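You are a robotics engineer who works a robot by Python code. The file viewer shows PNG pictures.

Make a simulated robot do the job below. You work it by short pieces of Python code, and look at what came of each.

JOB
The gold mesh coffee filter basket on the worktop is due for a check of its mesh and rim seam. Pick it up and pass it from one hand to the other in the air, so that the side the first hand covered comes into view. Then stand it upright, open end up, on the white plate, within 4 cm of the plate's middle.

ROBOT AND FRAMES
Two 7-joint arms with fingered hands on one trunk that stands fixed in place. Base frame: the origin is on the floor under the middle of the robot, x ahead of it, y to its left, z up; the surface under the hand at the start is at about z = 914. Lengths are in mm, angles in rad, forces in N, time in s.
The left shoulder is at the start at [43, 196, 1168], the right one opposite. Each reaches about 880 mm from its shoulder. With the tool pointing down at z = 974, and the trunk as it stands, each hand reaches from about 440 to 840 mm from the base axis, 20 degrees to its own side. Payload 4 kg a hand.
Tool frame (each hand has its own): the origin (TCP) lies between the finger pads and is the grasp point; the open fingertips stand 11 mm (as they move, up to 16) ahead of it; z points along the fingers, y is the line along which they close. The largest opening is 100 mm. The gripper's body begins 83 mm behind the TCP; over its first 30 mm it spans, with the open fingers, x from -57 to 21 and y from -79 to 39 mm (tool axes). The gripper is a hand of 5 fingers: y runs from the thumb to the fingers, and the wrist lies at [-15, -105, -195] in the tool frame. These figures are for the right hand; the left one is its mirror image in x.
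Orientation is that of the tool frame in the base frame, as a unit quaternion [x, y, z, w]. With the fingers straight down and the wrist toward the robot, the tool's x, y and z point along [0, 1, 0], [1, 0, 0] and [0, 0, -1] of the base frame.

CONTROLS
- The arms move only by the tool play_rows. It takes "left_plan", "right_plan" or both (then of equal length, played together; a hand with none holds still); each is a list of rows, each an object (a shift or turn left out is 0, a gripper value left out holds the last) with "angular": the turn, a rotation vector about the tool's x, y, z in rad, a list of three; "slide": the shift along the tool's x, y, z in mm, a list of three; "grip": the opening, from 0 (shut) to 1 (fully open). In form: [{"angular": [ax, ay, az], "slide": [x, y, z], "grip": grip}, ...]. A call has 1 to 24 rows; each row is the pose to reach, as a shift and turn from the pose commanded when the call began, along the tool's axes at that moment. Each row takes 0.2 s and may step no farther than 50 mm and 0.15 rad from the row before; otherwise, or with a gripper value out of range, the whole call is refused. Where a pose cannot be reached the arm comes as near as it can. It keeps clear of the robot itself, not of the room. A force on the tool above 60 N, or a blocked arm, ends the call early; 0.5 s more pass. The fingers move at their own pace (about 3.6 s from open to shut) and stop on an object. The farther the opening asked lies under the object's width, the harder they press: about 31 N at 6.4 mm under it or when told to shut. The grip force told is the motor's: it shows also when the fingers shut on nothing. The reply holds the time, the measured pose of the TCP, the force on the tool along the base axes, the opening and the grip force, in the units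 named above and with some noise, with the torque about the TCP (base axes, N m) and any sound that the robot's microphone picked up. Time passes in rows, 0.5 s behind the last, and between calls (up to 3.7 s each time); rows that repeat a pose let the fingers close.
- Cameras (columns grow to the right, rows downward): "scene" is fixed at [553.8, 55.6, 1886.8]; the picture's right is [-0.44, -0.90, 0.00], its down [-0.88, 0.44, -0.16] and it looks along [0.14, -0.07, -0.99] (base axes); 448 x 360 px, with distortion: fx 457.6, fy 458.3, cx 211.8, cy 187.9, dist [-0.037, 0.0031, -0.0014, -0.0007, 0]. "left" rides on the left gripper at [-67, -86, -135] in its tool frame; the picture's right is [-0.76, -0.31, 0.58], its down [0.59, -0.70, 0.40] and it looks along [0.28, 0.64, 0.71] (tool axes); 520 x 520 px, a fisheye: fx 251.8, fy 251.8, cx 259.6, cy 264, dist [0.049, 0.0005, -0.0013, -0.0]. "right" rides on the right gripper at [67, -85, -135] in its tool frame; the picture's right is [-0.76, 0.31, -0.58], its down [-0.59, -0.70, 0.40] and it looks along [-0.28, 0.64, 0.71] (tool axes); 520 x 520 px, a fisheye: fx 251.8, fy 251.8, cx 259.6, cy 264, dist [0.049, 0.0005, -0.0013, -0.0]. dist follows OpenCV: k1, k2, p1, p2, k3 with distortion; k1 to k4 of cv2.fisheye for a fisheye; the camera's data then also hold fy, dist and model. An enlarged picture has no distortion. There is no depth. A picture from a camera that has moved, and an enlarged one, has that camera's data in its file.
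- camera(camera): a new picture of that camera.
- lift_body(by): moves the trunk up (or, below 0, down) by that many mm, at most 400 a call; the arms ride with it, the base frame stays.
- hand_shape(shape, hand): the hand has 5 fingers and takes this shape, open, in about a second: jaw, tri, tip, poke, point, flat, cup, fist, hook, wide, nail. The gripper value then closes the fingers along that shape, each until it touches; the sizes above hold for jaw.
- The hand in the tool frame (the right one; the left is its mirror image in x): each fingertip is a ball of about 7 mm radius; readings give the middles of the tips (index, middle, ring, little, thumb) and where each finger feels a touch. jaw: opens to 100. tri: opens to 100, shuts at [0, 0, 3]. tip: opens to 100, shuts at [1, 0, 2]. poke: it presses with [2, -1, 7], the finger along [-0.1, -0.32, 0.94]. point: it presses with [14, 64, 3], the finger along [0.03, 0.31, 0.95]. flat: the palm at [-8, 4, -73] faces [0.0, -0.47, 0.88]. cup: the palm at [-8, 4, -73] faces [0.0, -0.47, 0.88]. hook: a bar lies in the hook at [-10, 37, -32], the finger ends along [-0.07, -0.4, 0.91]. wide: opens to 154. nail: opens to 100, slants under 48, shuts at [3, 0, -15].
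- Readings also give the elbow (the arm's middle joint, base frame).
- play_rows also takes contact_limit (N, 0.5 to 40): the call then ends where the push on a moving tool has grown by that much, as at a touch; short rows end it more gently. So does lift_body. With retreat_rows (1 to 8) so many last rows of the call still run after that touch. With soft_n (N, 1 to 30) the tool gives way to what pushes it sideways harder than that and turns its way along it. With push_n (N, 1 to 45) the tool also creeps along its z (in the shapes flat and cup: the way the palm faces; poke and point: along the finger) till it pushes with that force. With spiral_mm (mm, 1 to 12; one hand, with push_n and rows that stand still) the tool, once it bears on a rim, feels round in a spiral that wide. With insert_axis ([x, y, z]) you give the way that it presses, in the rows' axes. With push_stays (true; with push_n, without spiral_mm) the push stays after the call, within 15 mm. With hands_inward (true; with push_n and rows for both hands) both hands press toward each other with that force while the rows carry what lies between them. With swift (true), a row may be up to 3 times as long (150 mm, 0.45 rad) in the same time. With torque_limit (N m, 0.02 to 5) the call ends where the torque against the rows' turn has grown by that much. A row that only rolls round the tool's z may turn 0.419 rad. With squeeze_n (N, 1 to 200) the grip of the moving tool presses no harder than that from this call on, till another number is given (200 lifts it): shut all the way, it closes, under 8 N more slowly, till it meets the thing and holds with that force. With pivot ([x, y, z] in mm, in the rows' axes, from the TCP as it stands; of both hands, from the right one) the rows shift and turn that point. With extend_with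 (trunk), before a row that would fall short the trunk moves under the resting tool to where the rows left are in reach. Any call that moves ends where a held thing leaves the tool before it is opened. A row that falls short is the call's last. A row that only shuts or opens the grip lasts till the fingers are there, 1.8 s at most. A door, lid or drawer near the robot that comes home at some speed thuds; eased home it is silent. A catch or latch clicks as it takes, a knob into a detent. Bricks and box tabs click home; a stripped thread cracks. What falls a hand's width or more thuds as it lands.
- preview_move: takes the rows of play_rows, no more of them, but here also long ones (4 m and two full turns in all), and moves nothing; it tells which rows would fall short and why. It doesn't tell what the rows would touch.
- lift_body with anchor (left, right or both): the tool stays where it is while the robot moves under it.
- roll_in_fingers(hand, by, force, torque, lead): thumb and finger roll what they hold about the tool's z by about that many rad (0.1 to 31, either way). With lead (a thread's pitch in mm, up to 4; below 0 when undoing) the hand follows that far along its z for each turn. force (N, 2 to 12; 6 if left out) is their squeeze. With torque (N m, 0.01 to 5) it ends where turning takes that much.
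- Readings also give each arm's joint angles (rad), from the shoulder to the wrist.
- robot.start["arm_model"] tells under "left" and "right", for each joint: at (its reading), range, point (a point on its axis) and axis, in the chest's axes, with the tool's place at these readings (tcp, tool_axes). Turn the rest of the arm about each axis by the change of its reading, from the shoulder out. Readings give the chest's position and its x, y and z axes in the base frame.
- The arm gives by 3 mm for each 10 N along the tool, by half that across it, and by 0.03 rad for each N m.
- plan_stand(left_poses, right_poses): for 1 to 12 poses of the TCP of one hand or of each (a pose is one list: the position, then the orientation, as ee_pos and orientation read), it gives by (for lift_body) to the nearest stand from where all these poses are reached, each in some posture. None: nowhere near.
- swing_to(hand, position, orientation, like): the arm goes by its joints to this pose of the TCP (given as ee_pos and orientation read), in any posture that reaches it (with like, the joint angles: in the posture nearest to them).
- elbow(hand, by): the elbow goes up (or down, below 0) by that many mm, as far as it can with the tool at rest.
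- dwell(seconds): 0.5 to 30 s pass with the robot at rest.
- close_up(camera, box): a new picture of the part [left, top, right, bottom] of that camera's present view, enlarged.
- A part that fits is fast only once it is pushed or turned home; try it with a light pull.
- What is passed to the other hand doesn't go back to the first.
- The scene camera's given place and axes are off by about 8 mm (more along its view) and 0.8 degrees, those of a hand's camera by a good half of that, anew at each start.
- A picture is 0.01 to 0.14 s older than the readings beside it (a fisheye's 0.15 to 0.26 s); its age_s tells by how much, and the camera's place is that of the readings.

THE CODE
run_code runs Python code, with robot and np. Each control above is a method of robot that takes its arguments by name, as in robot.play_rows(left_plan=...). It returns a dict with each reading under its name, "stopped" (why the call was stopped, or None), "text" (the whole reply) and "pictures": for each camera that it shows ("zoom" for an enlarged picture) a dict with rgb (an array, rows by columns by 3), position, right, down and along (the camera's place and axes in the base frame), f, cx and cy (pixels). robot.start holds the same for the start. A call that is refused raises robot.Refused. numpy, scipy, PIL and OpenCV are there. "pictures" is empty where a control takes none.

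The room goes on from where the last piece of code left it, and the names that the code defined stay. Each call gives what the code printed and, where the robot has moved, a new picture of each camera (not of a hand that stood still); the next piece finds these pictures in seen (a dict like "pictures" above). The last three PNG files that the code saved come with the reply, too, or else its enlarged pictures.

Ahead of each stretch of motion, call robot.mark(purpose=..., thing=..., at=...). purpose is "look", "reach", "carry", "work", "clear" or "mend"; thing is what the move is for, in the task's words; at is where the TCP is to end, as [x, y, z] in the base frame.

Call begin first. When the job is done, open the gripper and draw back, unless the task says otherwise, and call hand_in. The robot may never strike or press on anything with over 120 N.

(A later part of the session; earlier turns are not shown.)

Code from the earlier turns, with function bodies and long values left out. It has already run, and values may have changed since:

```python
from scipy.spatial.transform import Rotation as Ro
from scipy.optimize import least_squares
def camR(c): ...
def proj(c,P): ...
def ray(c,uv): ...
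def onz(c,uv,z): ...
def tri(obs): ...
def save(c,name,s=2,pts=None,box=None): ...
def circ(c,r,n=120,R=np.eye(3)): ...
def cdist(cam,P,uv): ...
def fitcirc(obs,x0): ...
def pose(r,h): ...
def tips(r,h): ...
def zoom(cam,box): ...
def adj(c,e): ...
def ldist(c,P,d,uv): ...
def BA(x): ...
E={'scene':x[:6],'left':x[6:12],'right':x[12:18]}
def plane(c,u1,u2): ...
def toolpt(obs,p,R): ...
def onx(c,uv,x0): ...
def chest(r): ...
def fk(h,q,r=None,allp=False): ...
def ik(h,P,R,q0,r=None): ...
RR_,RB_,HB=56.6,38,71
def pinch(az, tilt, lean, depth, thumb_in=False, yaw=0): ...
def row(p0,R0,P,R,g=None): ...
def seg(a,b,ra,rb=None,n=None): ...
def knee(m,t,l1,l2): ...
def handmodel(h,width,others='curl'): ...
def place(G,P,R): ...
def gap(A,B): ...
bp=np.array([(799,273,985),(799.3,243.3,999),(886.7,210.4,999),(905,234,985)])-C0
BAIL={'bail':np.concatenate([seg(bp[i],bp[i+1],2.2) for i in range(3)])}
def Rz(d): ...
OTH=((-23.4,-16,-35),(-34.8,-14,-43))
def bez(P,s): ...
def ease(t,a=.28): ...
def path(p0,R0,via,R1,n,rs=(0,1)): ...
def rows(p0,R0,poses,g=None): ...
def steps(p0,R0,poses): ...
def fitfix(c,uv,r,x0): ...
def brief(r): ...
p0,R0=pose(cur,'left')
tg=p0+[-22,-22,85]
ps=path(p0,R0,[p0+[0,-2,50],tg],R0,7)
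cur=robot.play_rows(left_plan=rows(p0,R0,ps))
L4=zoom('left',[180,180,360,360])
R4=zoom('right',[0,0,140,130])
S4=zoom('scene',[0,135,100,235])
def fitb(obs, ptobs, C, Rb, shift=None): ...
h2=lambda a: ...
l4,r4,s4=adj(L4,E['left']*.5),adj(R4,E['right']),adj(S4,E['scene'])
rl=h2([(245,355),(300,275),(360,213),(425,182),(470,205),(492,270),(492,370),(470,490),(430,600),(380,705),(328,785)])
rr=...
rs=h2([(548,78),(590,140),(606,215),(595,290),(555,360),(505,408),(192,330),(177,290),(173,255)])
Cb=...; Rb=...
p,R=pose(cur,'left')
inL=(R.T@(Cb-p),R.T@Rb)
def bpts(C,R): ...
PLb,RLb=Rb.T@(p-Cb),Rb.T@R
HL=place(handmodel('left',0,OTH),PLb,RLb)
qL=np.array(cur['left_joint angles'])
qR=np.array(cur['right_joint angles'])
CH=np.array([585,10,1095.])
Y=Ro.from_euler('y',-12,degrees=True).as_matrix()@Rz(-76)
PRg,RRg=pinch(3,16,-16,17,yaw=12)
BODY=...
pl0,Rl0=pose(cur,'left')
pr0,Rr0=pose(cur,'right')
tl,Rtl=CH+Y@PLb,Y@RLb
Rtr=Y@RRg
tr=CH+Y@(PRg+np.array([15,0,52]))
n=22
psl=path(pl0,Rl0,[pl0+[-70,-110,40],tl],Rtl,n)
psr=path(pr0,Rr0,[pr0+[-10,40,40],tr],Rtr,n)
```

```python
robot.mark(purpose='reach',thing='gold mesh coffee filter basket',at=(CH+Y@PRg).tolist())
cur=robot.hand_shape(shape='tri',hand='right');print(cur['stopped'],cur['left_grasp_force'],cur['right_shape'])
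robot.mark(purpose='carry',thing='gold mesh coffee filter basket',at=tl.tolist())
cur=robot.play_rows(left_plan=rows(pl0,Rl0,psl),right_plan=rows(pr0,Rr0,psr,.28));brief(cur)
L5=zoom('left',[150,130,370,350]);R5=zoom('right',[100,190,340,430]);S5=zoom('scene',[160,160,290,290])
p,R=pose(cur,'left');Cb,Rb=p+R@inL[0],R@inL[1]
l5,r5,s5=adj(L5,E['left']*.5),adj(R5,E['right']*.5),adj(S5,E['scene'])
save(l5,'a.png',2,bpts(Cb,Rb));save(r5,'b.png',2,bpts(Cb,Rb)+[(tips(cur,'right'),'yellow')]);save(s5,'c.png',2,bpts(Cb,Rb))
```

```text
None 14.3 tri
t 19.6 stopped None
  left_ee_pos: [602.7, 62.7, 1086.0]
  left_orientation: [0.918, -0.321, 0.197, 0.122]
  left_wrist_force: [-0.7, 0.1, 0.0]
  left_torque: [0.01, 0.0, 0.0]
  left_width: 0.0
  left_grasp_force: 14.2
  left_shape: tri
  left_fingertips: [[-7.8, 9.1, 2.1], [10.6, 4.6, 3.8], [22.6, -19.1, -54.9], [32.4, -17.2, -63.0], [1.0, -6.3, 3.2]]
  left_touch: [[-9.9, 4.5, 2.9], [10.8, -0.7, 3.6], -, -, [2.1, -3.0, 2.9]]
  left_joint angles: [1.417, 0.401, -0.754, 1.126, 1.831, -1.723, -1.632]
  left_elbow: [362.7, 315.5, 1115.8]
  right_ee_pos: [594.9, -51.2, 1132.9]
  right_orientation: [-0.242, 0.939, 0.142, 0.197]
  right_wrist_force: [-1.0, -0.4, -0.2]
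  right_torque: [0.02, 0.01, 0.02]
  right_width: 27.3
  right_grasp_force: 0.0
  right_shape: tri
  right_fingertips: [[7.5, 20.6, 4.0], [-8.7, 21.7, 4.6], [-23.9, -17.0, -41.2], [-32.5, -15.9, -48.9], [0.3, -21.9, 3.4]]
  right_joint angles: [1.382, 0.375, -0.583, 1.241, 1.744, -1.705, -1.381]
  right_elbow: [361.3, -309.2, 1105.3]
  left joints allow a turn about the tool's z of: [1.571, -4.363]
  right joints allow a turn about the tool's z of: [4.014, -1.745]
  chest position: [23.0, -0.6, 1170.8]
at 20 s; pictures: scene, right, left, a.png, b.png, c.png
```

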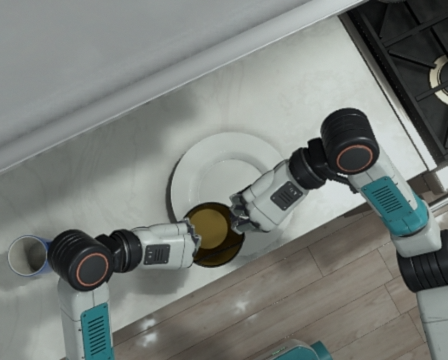

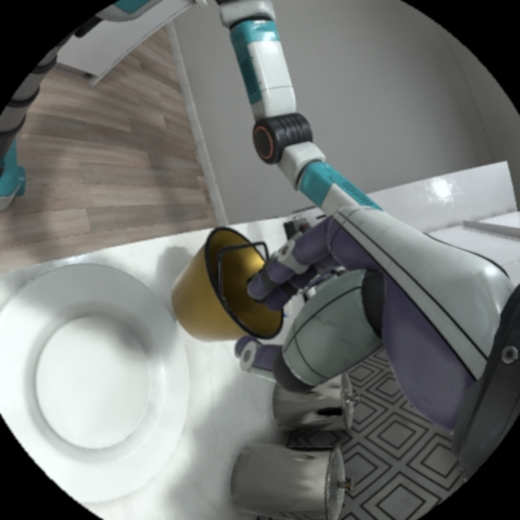

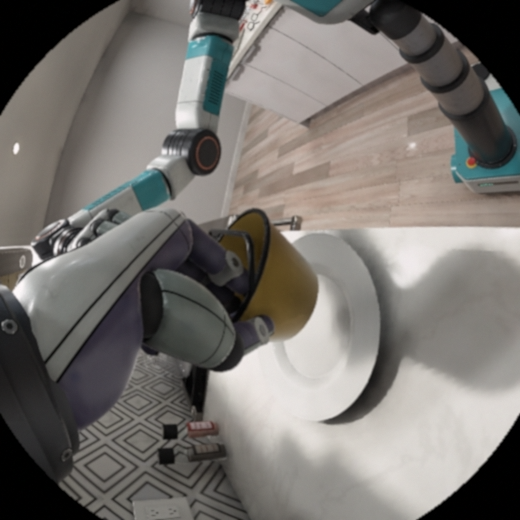

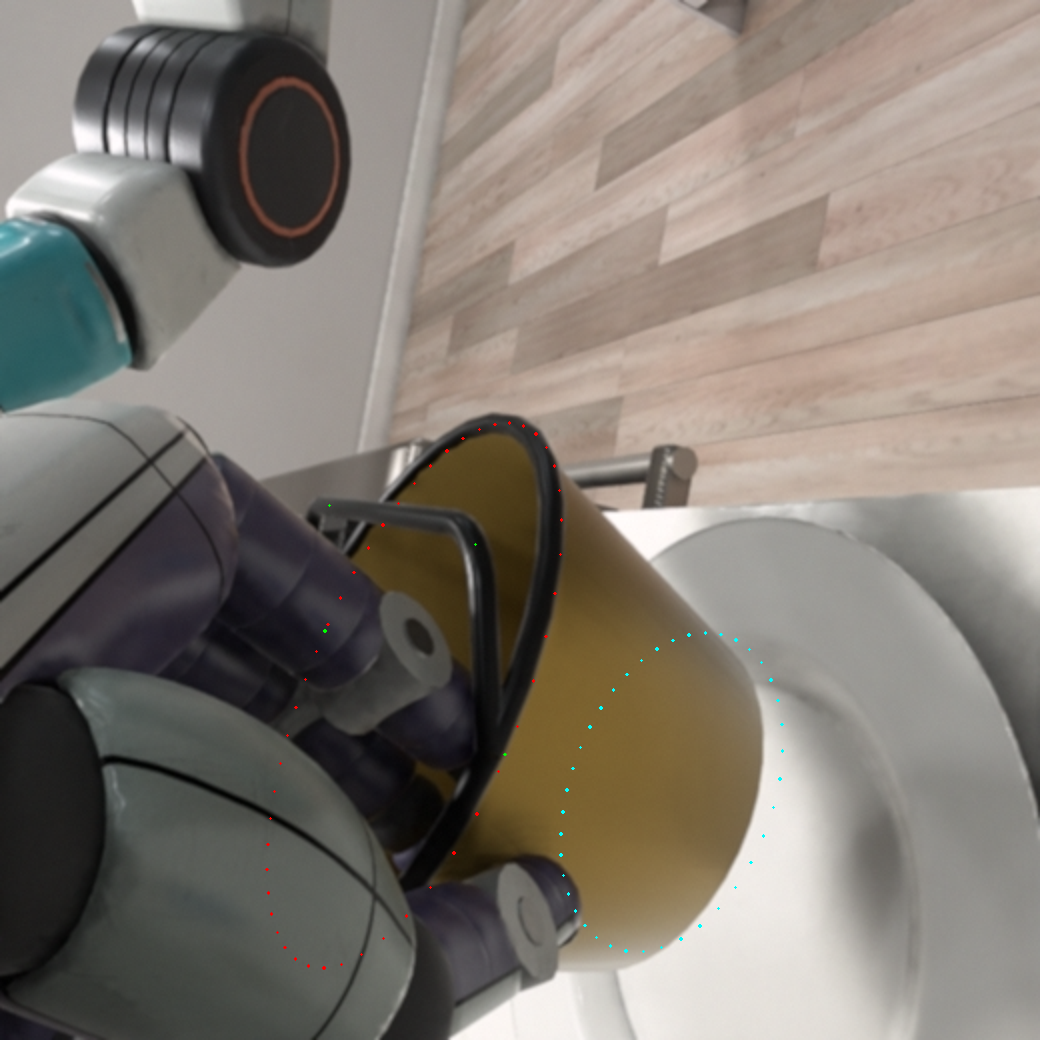

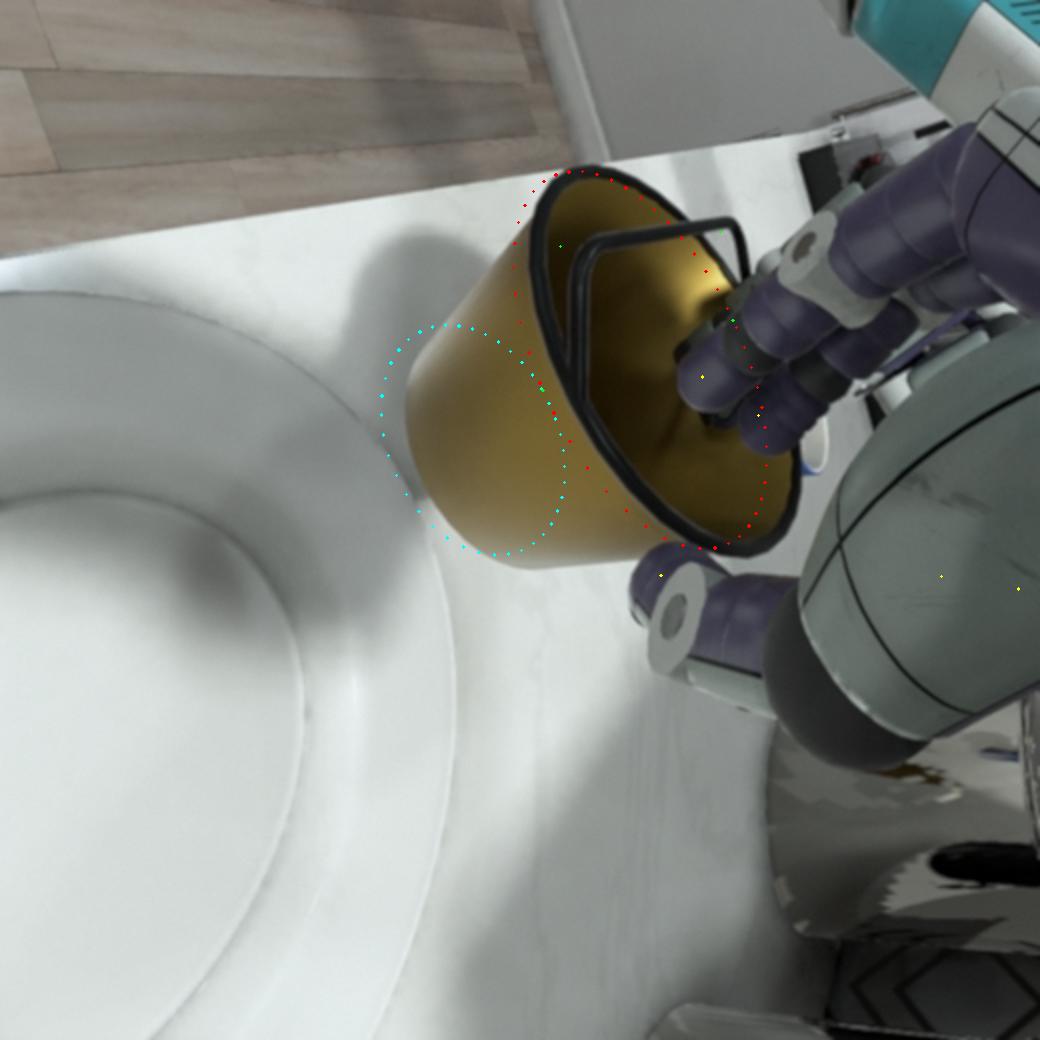

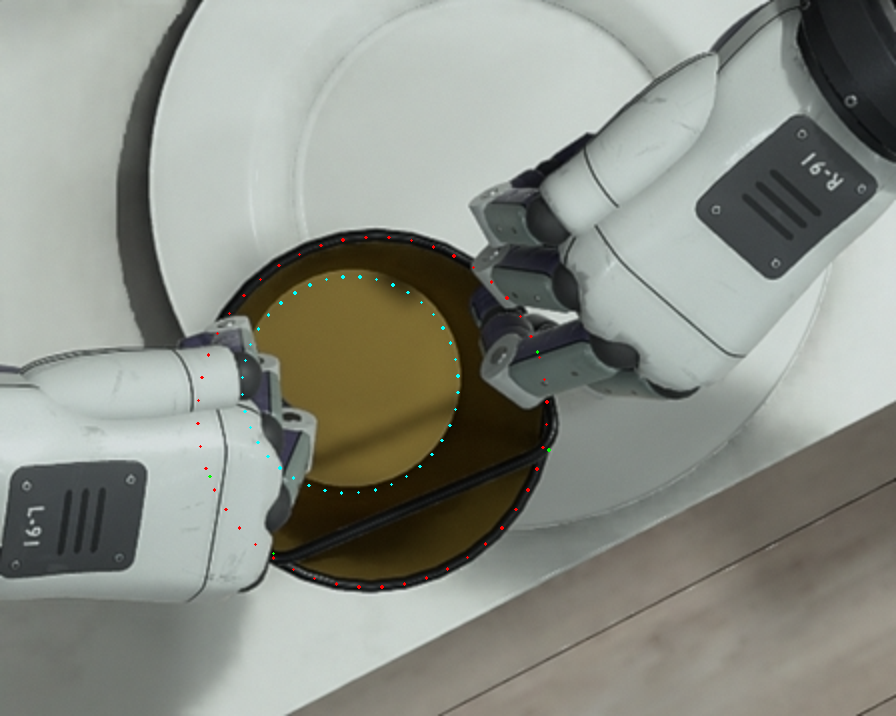

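```python
rr=h2([(672,212),(630,182),(588,171),(555,190),(539,240),(543,300),(560,360),(598,435),(640,487),(690,528),(740,548),(778,530),(795,490),(797,460)])
rs=h2([(228,311),(270,270),(320,243),(375,235),(425,244),(465,263),(552,415),(535,485),(495,542),(440,576),(375,586),(310,574)])
for k in (0,1,.5):
    r5=adj(R5,E['right']*k)
    C5,Rb5=fitb([(r5,rr,1),(s5,rs,.3)],[(r5,bp[2],h2((590,248)),.3),(r5,bp[1],h2((733,223)),.3),(s5,np.array([0,0,-HB]),h2((353,378)),.5)],Cb,Rb)
print(Cb,Rb[:,2])
save(r5,'b.png',2,bpts(C5,Rb5));save(s5,'c.png',2,bpts(C5,Rb5))
p,R=pose(cur,'left');HLw=place(handmodel('left',0,OTH),p,R)
PRg,RRg=pinch(3,15,-16,17,yaw=13)
tr,Rtr=C5+Rb5@PRg,Rb5@RRg
pr0,Rr0=pose(cur,'right');psr=path(pr0,Rr0,[tr],Rtr,5,rs=(0,.7));print(steps(pr0,Rr0,psr),tr)
for b,Bq in psr:
    H=place(handmodel('right',28,OTH),b,Bq);print(gap(H,place(BODY,C5,Rb5)),gap(H,HLw))
print(robot.preview_move(right_plan=rows(pr0,Rr0,psr))['text'])
```

```text
fit [ 582.545   14.29  1102.632] axis [-0.249  0.007  0.968] yaw -74.2322481934996 rms 0.6237318693728102
fit [ 581.002   16.679 1101.825] axis [-0.248  0.023  0.968] yaw -74.34575946531714 rms 0.38296799961697275
fit [ 581.774   15.514 1102.212] axis [-0.249  0.015  0.968] yaw -74.43791946691596 rms 0.4427570043392169
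[ 580.928   16.2   1093.973] [-0.207  0.005  0.978]
(np.float64(12.882223519674561), 0.032859743861743375) [ 602.307  -33.494 1090.682]
(16.0, 'index', 'body') (50.5, 'middle', 'little')
(7.9, 'index', 'body') (45.5, 'middle', 'ring')
(7.3, 'index', 'body') (38.2, 'middle', 'middle')
(8.6, 'index', 'body') (31.3, 'middle', 'middle')
(9.0, 'index', 'bail') (28.9, 'middle', 'middle')
every row is in reach
right fingertips at the last pose, as now bent (base frame): [[586.0, -21.0, 1086.0], [599.0, -13.0, 1094.0], [617.0, -53.0, 1137.0], [620.0, -51.0, 1148.0], [616.0, -53.0, 1086.0]]
at 20 s; pictures: scene, b.png, c.png
```

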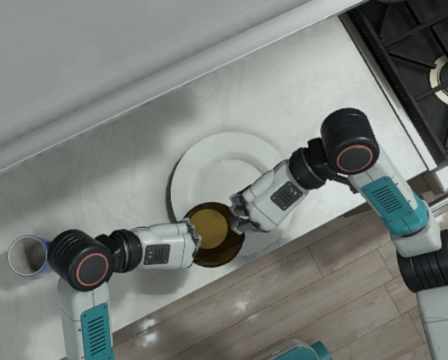

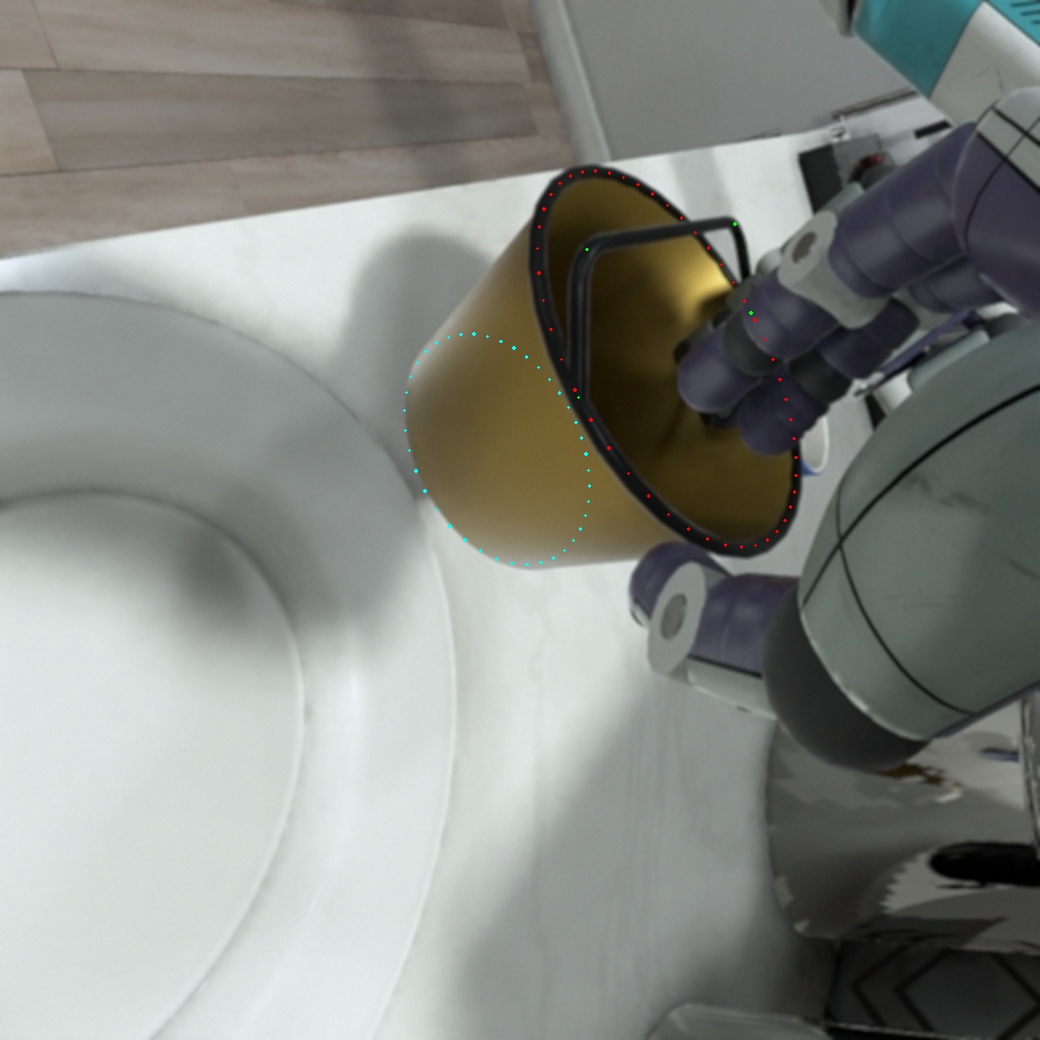

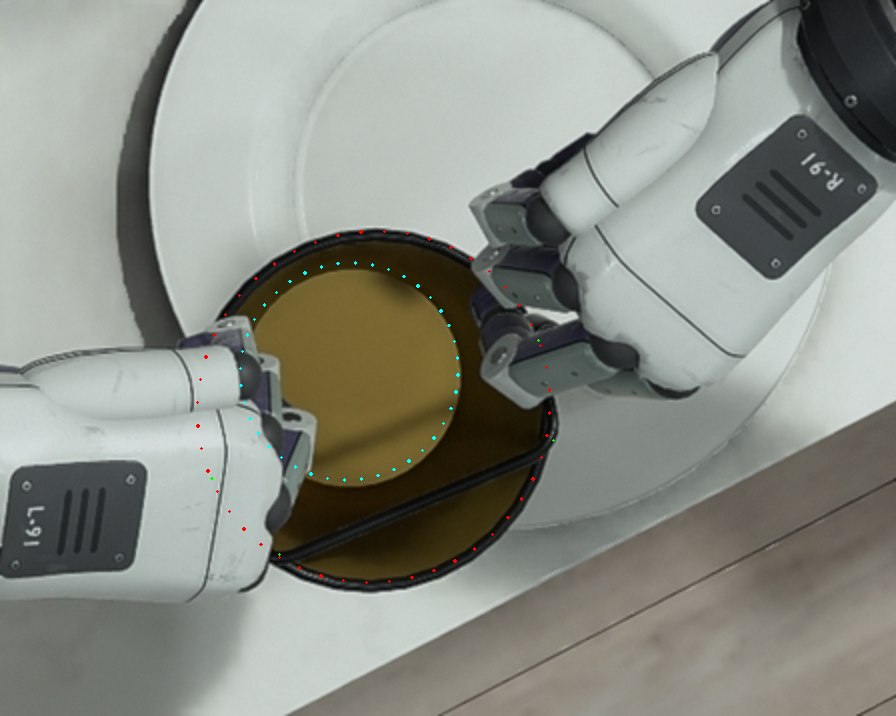

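```python
PRg,RRg=pinch(5,15,-16,17,yaw=12)
tr,Rtr=C5+Rb5@PRg,Rb5@RRg
psr=path(pr0,Rr0,[(pr0+tr)/2+[0,4,2],tr],Rtr,5,rs=(0,.7))
robot.mark(purpose='reach',thing='gold mesh coffee filter basket',at=tr.tolist())
cur=robot.play_rows(right_plan=rows(pr0,Rr0,psr),contact_limit=3.5);brief(cur);print(tr)
R6=zoom('right',[150,170,370,390]);S6=zoom('scene',[160,170,280,290])
r6,s6=adj(R6,E['right']*.5),adj(S6,E['scene'])
save(r6,'b.png',2,bpts(C5,Rb5)+[(tips(cur,'right'),'yellow')]);save(s6,'c.png',2,bpts(C5,Rb5))
```

```text
t 21.9 stopped None
  left_ee_pos: [602.0, 61.2, 1087.1]
  left_orientation: [0.918, -0.323, 0.197, 0.122]
  left_wrist_force: [0.0, -0.2, 0.1]
  left_torque: [0.0, -0.02, 0.01]
  left_width: 0.4
  left_grasp_force: 14.0
  left_shape: tri
  left_fingertips: [[-7.8, 9.1, 2.1], [10.6, 4.6, 3.8], [22.6, -19.1, -54.9], [32.4, -17.2, -63.0], [1.4, -8.4, 3.7]]
  left_touch: [[-9.1, 5.4, 2.7], [11.0, -0.6, 3.6], -, -, [2.5, -3.6, 2.9]]
  left_joint angles: [1.417, 0.4, -0.754, 1.126, 1.831, -1.723, -1.63]
  left_elbow: [364.0, 312.3, 1117.5]
  right_ee_pos: [603.8, -35.9, 1093.2]
  right_orientation: [-0.281, 0.927, 0.123, 0.215]
  right_wrist_force: [-0.7, -1.2, -0.6]
  right_torque: [-0.03, -0.02, -0.03]
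  right_width: 27.3
  right_grasp_force: 0.1
  right_shape: tri
  right_fingertips: [[7.5, 20.6, 4.0], [-8.7, 21.7, 4.6], [-23.9, -17.0, -41.2], [-32.5, -15.9, -48.9], [0.3, -21.9, 3.4]]
  right_joint angles: [1.344, 0.337, -0.623, 1.216, 1.689, -1.688, -1.51]
  right_elbow: [364.1, -293.3, 1091.6]
  right joints allow a turn about the tool's z of: [2.793, -1.571]
  chest position: [22.6, -0.3, 1169.5]
[ 603.948  -32.87  1091.094]
at 22 s; pictures: scene, right, b.png, c.png
```

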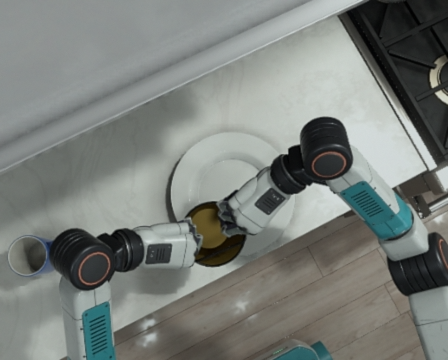

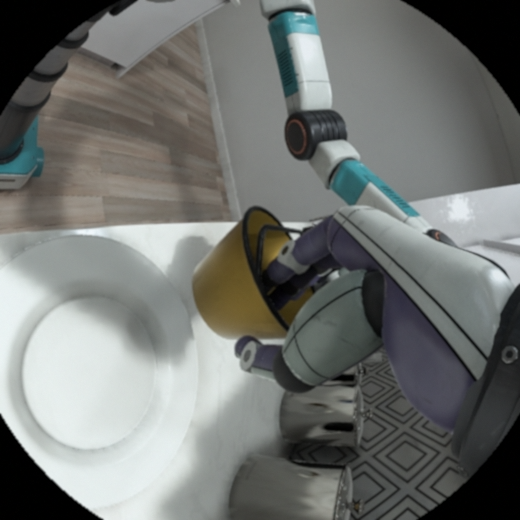

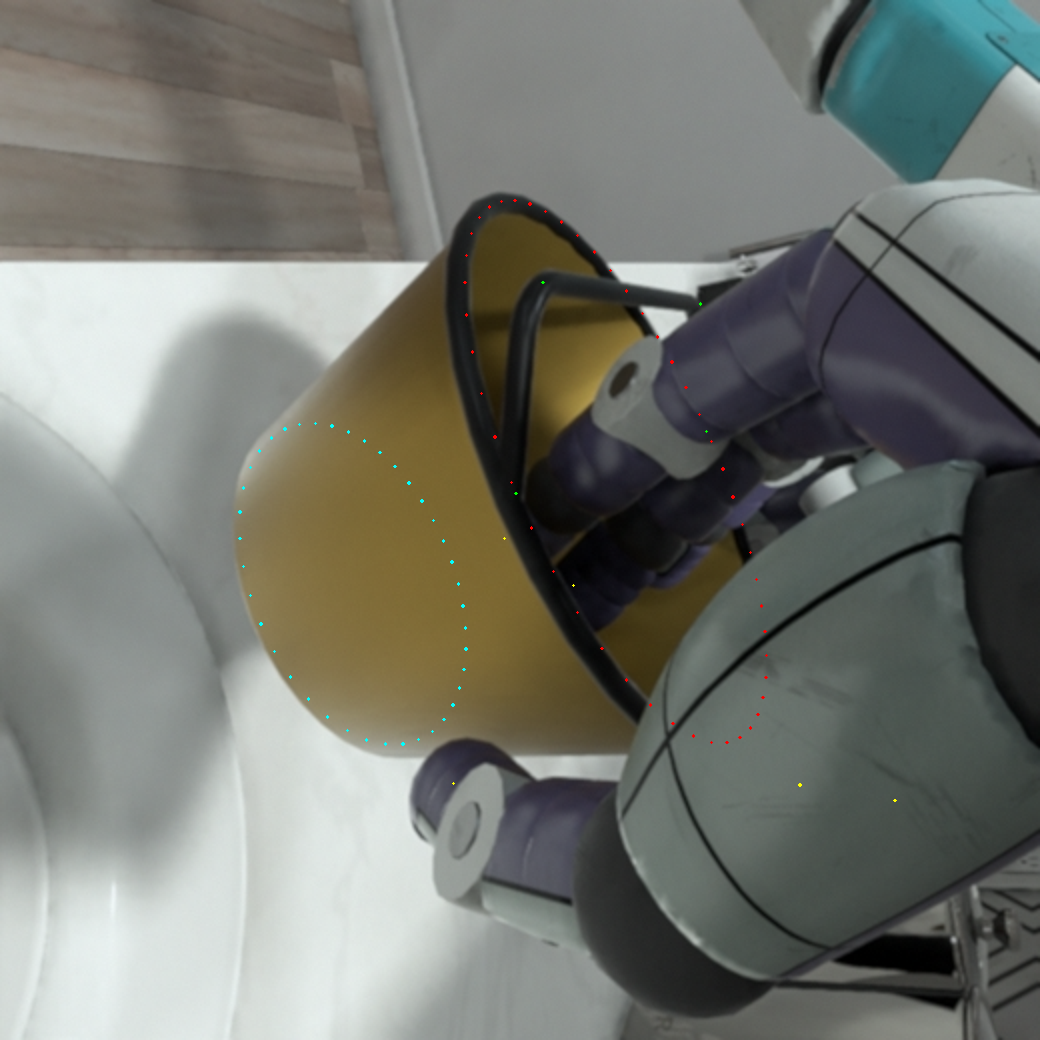

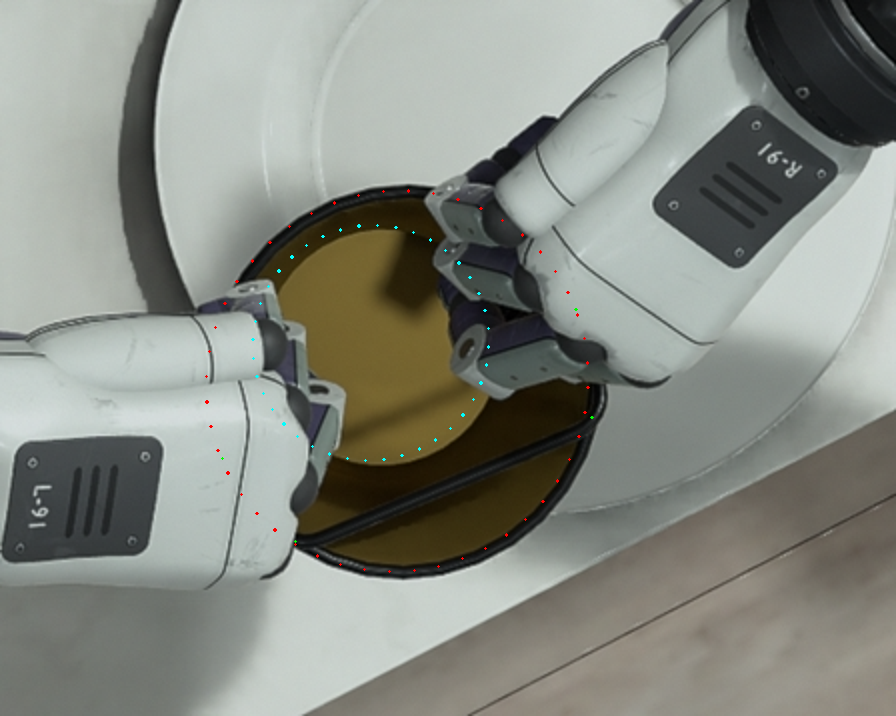

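```python
cur=robot.play_rows(right_plan=[{'grip':0}],squeeze_n=14);brief(cur)
R7=zoom('right',[150,170,370,390]);L7=zoom('left',[150,170,370,390])
save(R7,'b.png',2);save(L7,'c.png',1.5)
```

```text
t 24.1 stopped None
  left_ee_pos: [604.1, 63.0, 1087.4]
  left_orientation: [0.918, -0.321, 0.197, 0.122]
  left_wrist_force: [-0.4, -0.8, -0.3]
  left_mean force: [0.0, -0.82, -0.33]
  left_torque: [0.0, 0.0, 0.03]
  left_width: 0.5
  left_grasp_force: 13.8
  left_shape: tri
  left_fingertips: [[-7.8, 9.1, 2.1], [10.6, 4.6, 3.8], [22.6, -19.1, -54.9], [32.4, -17.2, -63.0], [0.8, -7.4, 2.7]]
  left_touch: [[-9.6, 5.8, 1.9], [11.5, -0.9, 4.1], -, -, [2.2, -2.7, 3.3]]
  left_joint angles: [1.417, 0.401, -0.752, 1.129, 1.829, -1.723, -1.628]
  left_elbow: [364.2, 309.2, 1116.7]
  right_ee_pos: [606.0, -34.6, 1092.4]
  right_orientation: [-0.281, 0.927, 0.123, 0.215]
  right_wrist_force: [0.0, 0.9, 0.3]
  right_mean force: [0.14, 0.81, -0.04]
  right_torque: [-0.03, -0.01, -0.05]
  right_width: 3.0
  right_grasp_force: 13.8
  right_shape: tri
  right_fingertips: [[8.6, 12.2, 2.7], [-10.2, 8.0, 3.0], [-23.1, -19.1, -47.0], [-32.0, -16.8, -55.8], [0.2, -6.6, 2.5]]
  right_touch: [[11.3, 6.7, 2.1], [-9.8, 2.9, 3.0], -, -, [0.2, 0.1, 2.0]]
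  right_joint angles: [1.344, 0.337, -0.623, 1.216, 1.688, -1.688, -1.508]
  right_elbow: [367.4, -292.0, 1093.1]
  right joints allow a turn about the tool's z of: [2.793, -1.571]
  chest position: [24.8, 0.2, 1169.5]
at 24 s; pictures: scene, right, b.png, c.png
```

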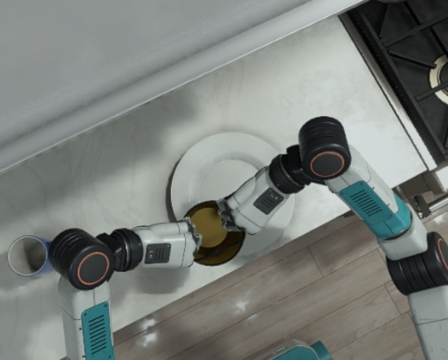

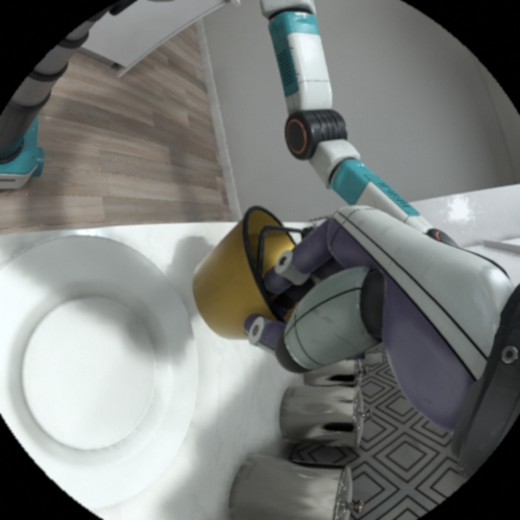

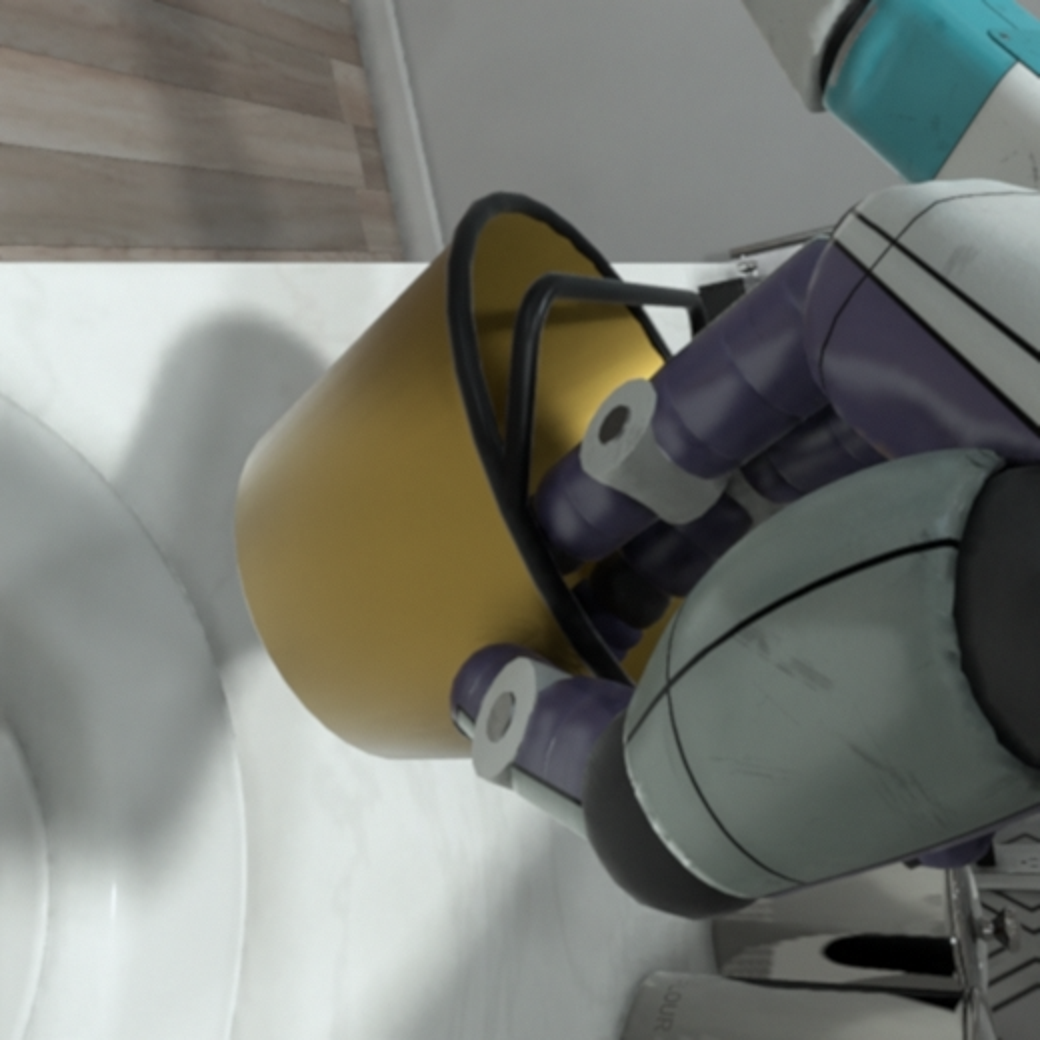

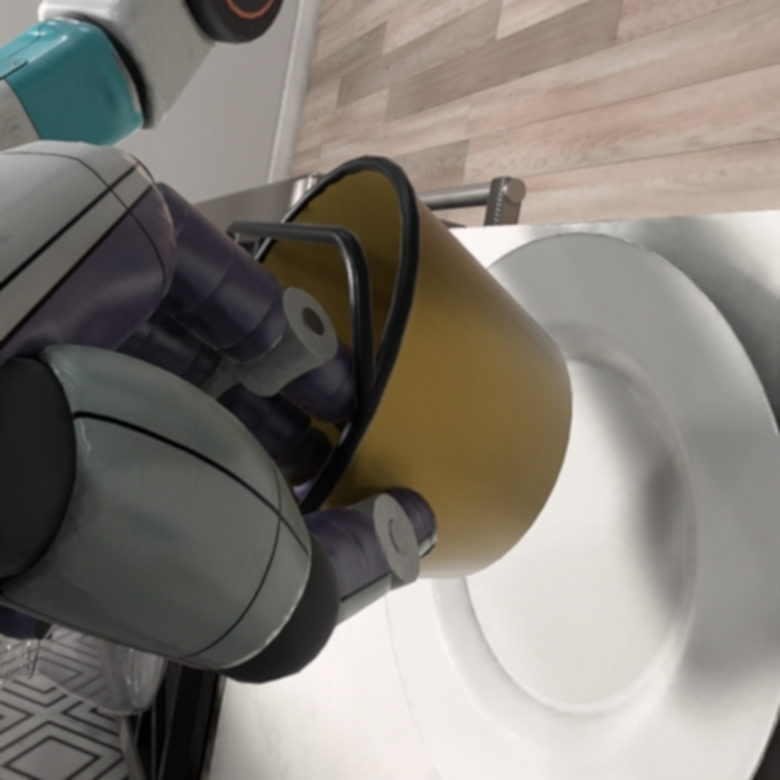

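```python
robot.mark(purpose='clear',thing='gold mesh coffee filter basket',at=[565,220,1170])
cur=robot.play_rows(left_plan=[{'grip':.32}]);brief(cur)
R8=zoom('right',[150,170,370,390]);L8=zoom('left',[150,170,370,390]);S8=zoom('scene',[160,170,280,290])
save(R8,'b.png',2);save(L8,'c.png',1.5);save(S8,'a.png',2)
```

```text
t 25.9 stopped None
  left_ee_pos: [604.3, 62.6, 1087.5]
  left_orientation: [0.918, -0.322, 0.197, 0.122]
  left_wrist_force: [-0.2, 0.6, 0.3]
  left_mean force: [0.1, -0.76, 0.22]
  left_torque: [-0.04, 0.01, -0.02]
  left_width: 32.2
  left_grasp_force: 0.0
  left_shape: tri
  left_fingertips: [[-9.1, 24.1, 4.2], [8.4, 23.2, 4.6], [23.8, -16.8, -40.8], [32.4, -16.3, -49.3], [0.3, -24.3, 3.2]]
  left_joint angles: [1.419, 0.398, -0.754, 1.122, 1.829, -1.724, -1.634]
  left_elbow: [364.8, 311.1, 1114.0]
  right_ee_pos: [605.0, -35.3, 1091.3]
  right_orientation: [-0.281, 0.927, 0.123, 0.215]
  right_wrist_force: [-0.1, -0.6, -0.9]
  right_mean force: [0.03, 0.61, 0.12]
  right_torque: [-0.03, 0.0, -0.01]
  right_width: 3.3
  right_grasp_force: 13.7
  right_shape: tri
  right_fingertips: [[8.2, 11.8, 2.9], [-10.2, 8.0, 3.0], [-23.1, -20.4, -54.5], [-32.0, -17.7, -62.8], [0.2, -6.6, 2.5]]
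  right_touch: [[9.6, 5.8, 3.2], [-9.9, 2.8, 4.3], -, -, [-0.7, -1.5, 2.3]]
  right_joint angles: [1.342, 0.34, -0.623, 1.22, 1.688, -1.688, -1.508]
  right_elbow: [364.7, -294.8, 1092.1]
  left joints allow a turn about the tool's z of: [1.571, -4.363]
  chest position: [24.4, 0.1, 1169.6]
at 26 s; pictures: scene, left, b.png, c.png, a.png
```

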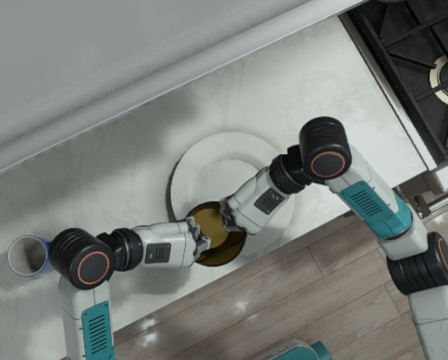

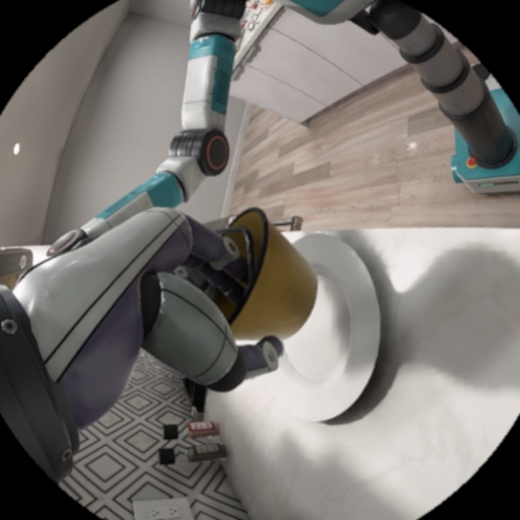

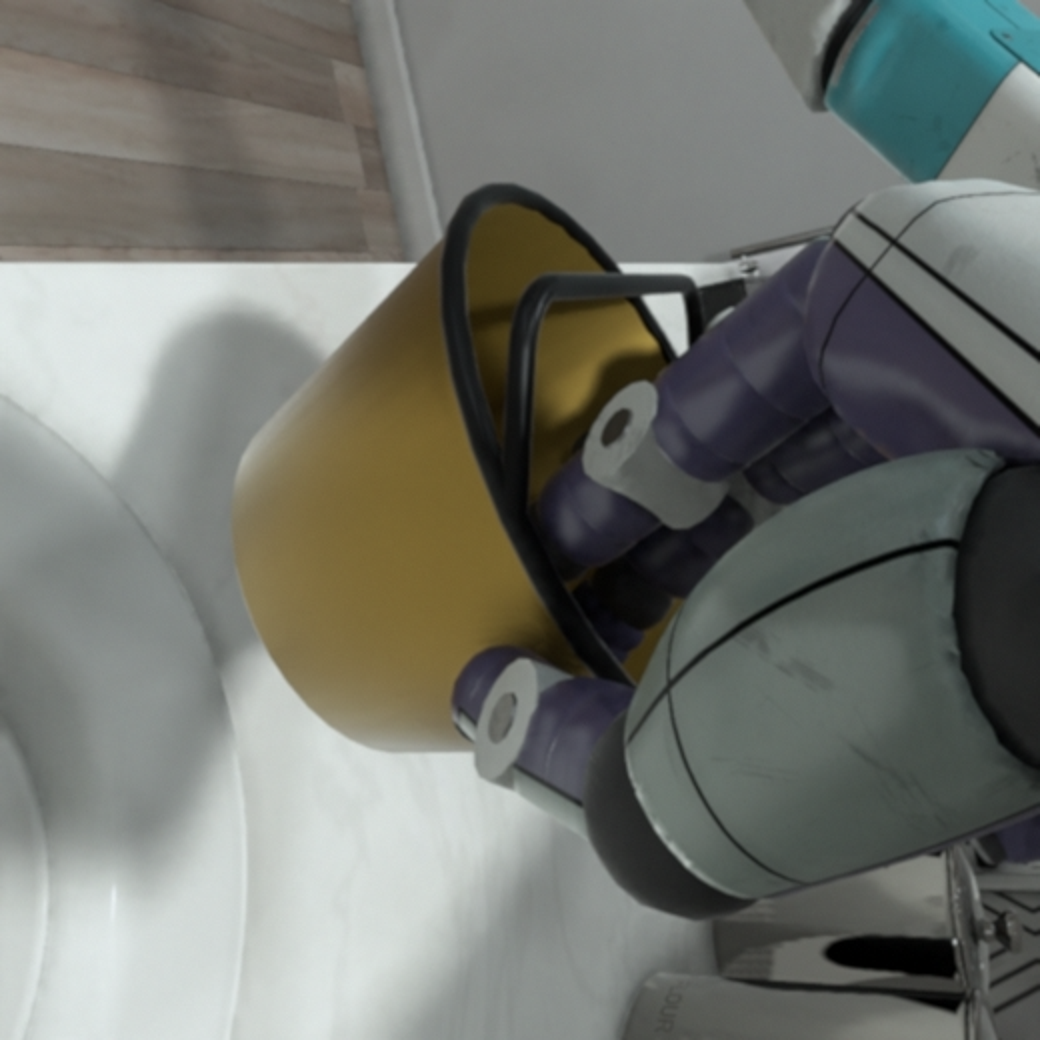

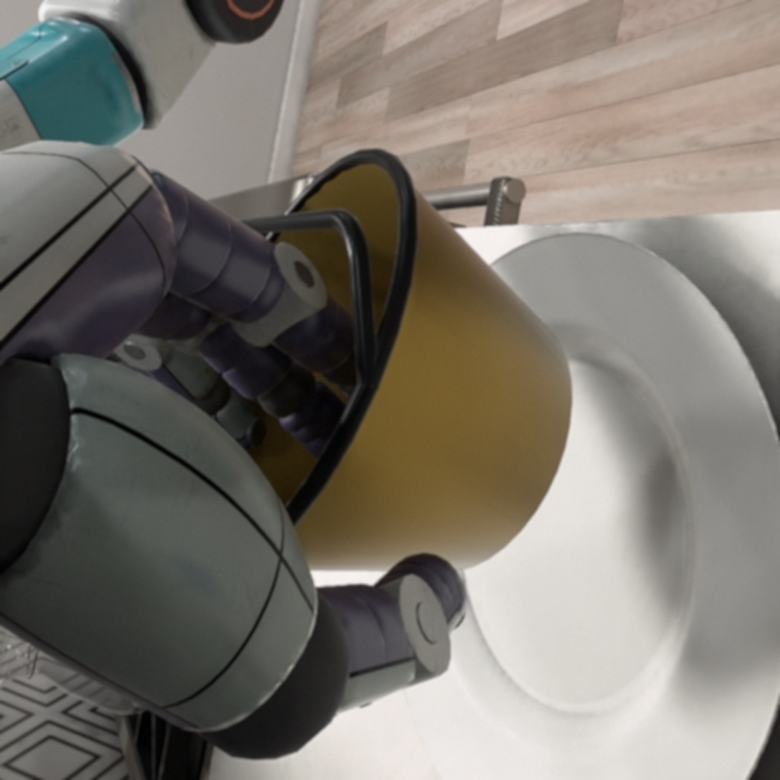

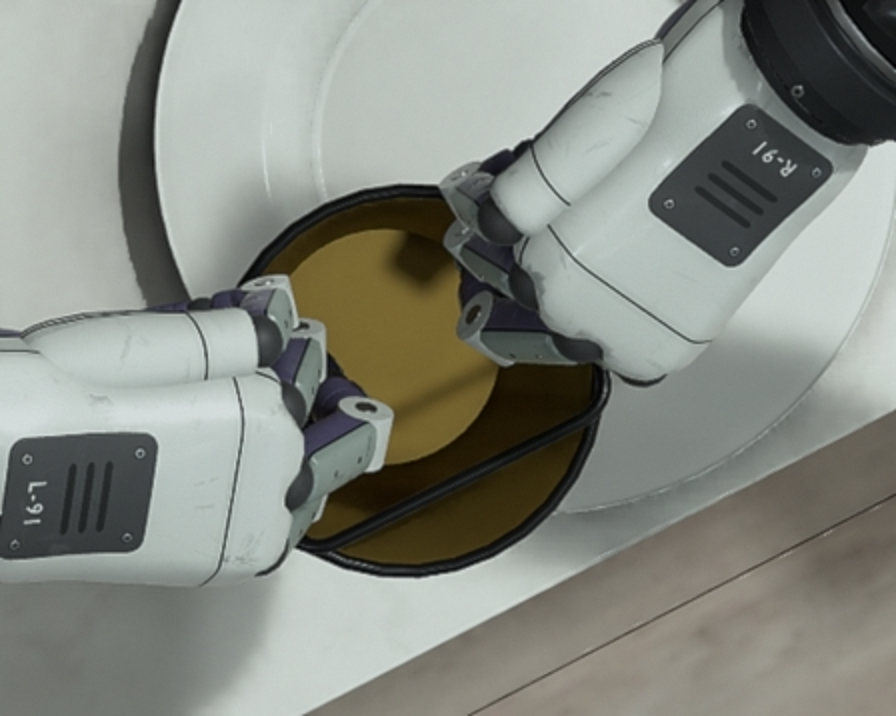

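```python
pl0,Rl0=pose(cur,'left')
up=Rb5[:,2];out=pl0-C5;out-=up*(out@up);out/=np.linalg.norm(out)
end=np.array([555,215,1150.]);Re=Rz(28)@Rl0
psl=path(pl0,Rl0,[pl0+up*55+out*6,pl0+up*75+out*30,end],Re,13,rs=(.25,1));print(steps(pl0,Rl0,psl))
HRw=place(handmodel('right',2,OTH),*pose(cur,'right'));gs=[]
for a,A in [(pl0,Rl0)]+psl:
    H=place(handmodel('left',32,OTH),a,A);gs.append((gap(H,place(BODY,C5,Rb5))[0],gap(H,HRw)[0],*(a+A@[15,-105,-195]).round()))
print(np.array(gs))
pv=robot.preview_move(left_plan=rows(pl0,Rl0,psl));print(pv['text'])
if 'every row' in pv['text'] and np.array(gs)[:,:2].min()>5:
    robot.mark(purpose='clear',thing='gold mesh coffee filter basket',at=end.tolist())
    cur=robot.play_rows(left_plan=rows(pl0,Rl0,psl));brief(cur)
    R9=zoom('right',[150,170,370,390]);S9=zoom('scene',[155,120,310,275])
    c=robot.camera(camera='left')['pictures']['left'];L9f=c;u,v=proj(c,C5-up*30)[0];L9=zoom('left',[u-80,v-80,u+80,v+80])
    save(R9,'b.png',2);save(L9,'c.png',2);save(S9,'a.png',2)
```

```text
(np.float64(20.93878332795908), 0.06961427215931813)
[[   4.4   30.1  627.   203.  1258. ]
 [   5.5   30.6  626.   203.  1261. ]
 [   8.1   32.5  625.   205.  1269. ]
 [   8.9   37.4  622.   208.  1283. ]
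 [  14.5   48.9  617.   217.  1300. ]
 [  26.8   66.4  609.   234.  1313. ]
 [  40.5   86.3  595.   253.  1320. ]
 [  54.3  106.3  580.   274.  1323. ]
 [  68.3  126.1  564.   293.  1324. ]
 [  83.9  145.5  548.   312.  1324. ]
 [  99.6  163.2  533.   329.  1323. ]
 [ 111.6  175.6  520.   341.  1321. ]
 [ 119.   182.8  512.   347.  1321. ]
 [ 121.5  185.1  509.   350.  1320. ]]
every row is in reach
left fingertips at the last pose, as now bent (base frame): [[543.0, 191.0, 1145.0], [559.0, 190.0, 1153.0], [561.0, 235.0, 1196.0], [567.0, 234.0, 1208.0], [561.0, 237.0, 1146.0]]
at 26 s; pictures: scene
```

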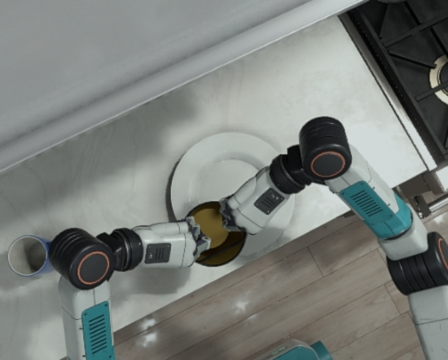

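```python
robot.mark(purpose='clear',thing='gold mesh coffee filter basket',at=end.tolist())
cur=robot.play_rows(left_plan=rows(pl0,Rl0,psl));brief(cur)
R9=zoom('right',[150,170,370,390]);S9=zoom('scene',[155,120,310,275])
c=robot.camera(camera='left')['pictures']['left'];L9f=c;u,v=proj(c,C5-up*30)[0];L9=zoom('left',[u-80,v-80,u+80,v+80])
R9f=robot.camera(camera='right')['pictures']['right']
save(R9,'b.png',2);save(L9,'c.png',2);save(S9,'a.png',2)
```

```text
t 29.0 stopped None
  left_ee_pos: [555.1, 215.7, 1152.0]
  left_orientation: [0.968, -0.092, 0.223, 0.069]
  left_wrist_force: [0.0, 0.9, -0.2]
  left_torque: [0.01, 0.01, 0.03]
  left_width: 32.2
  left_grasp_force: 0.0
  left_shape: tri
  left_fingertips: [[-9.1, 24.1, 4.2], [8.4, 23.2, 4.6], [23.8, -16.8, -40.8], [32.4, -16.3, -49.3], [0.3, -24.3, 3.2]]
  left_joint angles: [1.342, 0.848, -0.606, 1.559, 1.857, -1.595, -1.194]
  left_elbow: [279.9, 443.9, 1123.2]
  right_ee_pos: [605.4, -35.0, 1091.7]
  right_orientation: [-0.282, 0.927, 0.123, 0.215]
  right_wrist_force: [0.6, 0.3, -0.3]
  right_torque: [-0.05, 0.0, 0.02]
  right_width: 3.3
  right_grasp_force: 13.7
  right_shape: tri
  right_fingertips: [[7.4, 10.0, 2.8], [-10.2, 8.0, 3.0], [-22.6, -18.7, -54.7], [-32.0, -17.7, -62.8], [-1.5, -6.1, 2.0]]
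  right_touch: [[8.8, 5.8, 1.3], [-9.8, 3.1, 3.2], -, -, [-1.4, -1.2, 2.4]]
  right_joint angles: [1.34, 0.337, -0.623, 1.216, 1.688, -1.688, -1.511]
  right_elbow: [364.4, -294.0, 1096.0]
  left joints allow a turn about the tool's z of: [2.094, -3.665]
  chest position: [23.5, -0.2, 1171.2]
at 29 s; pictures: scene, left, b.png, c.png, a.png
```

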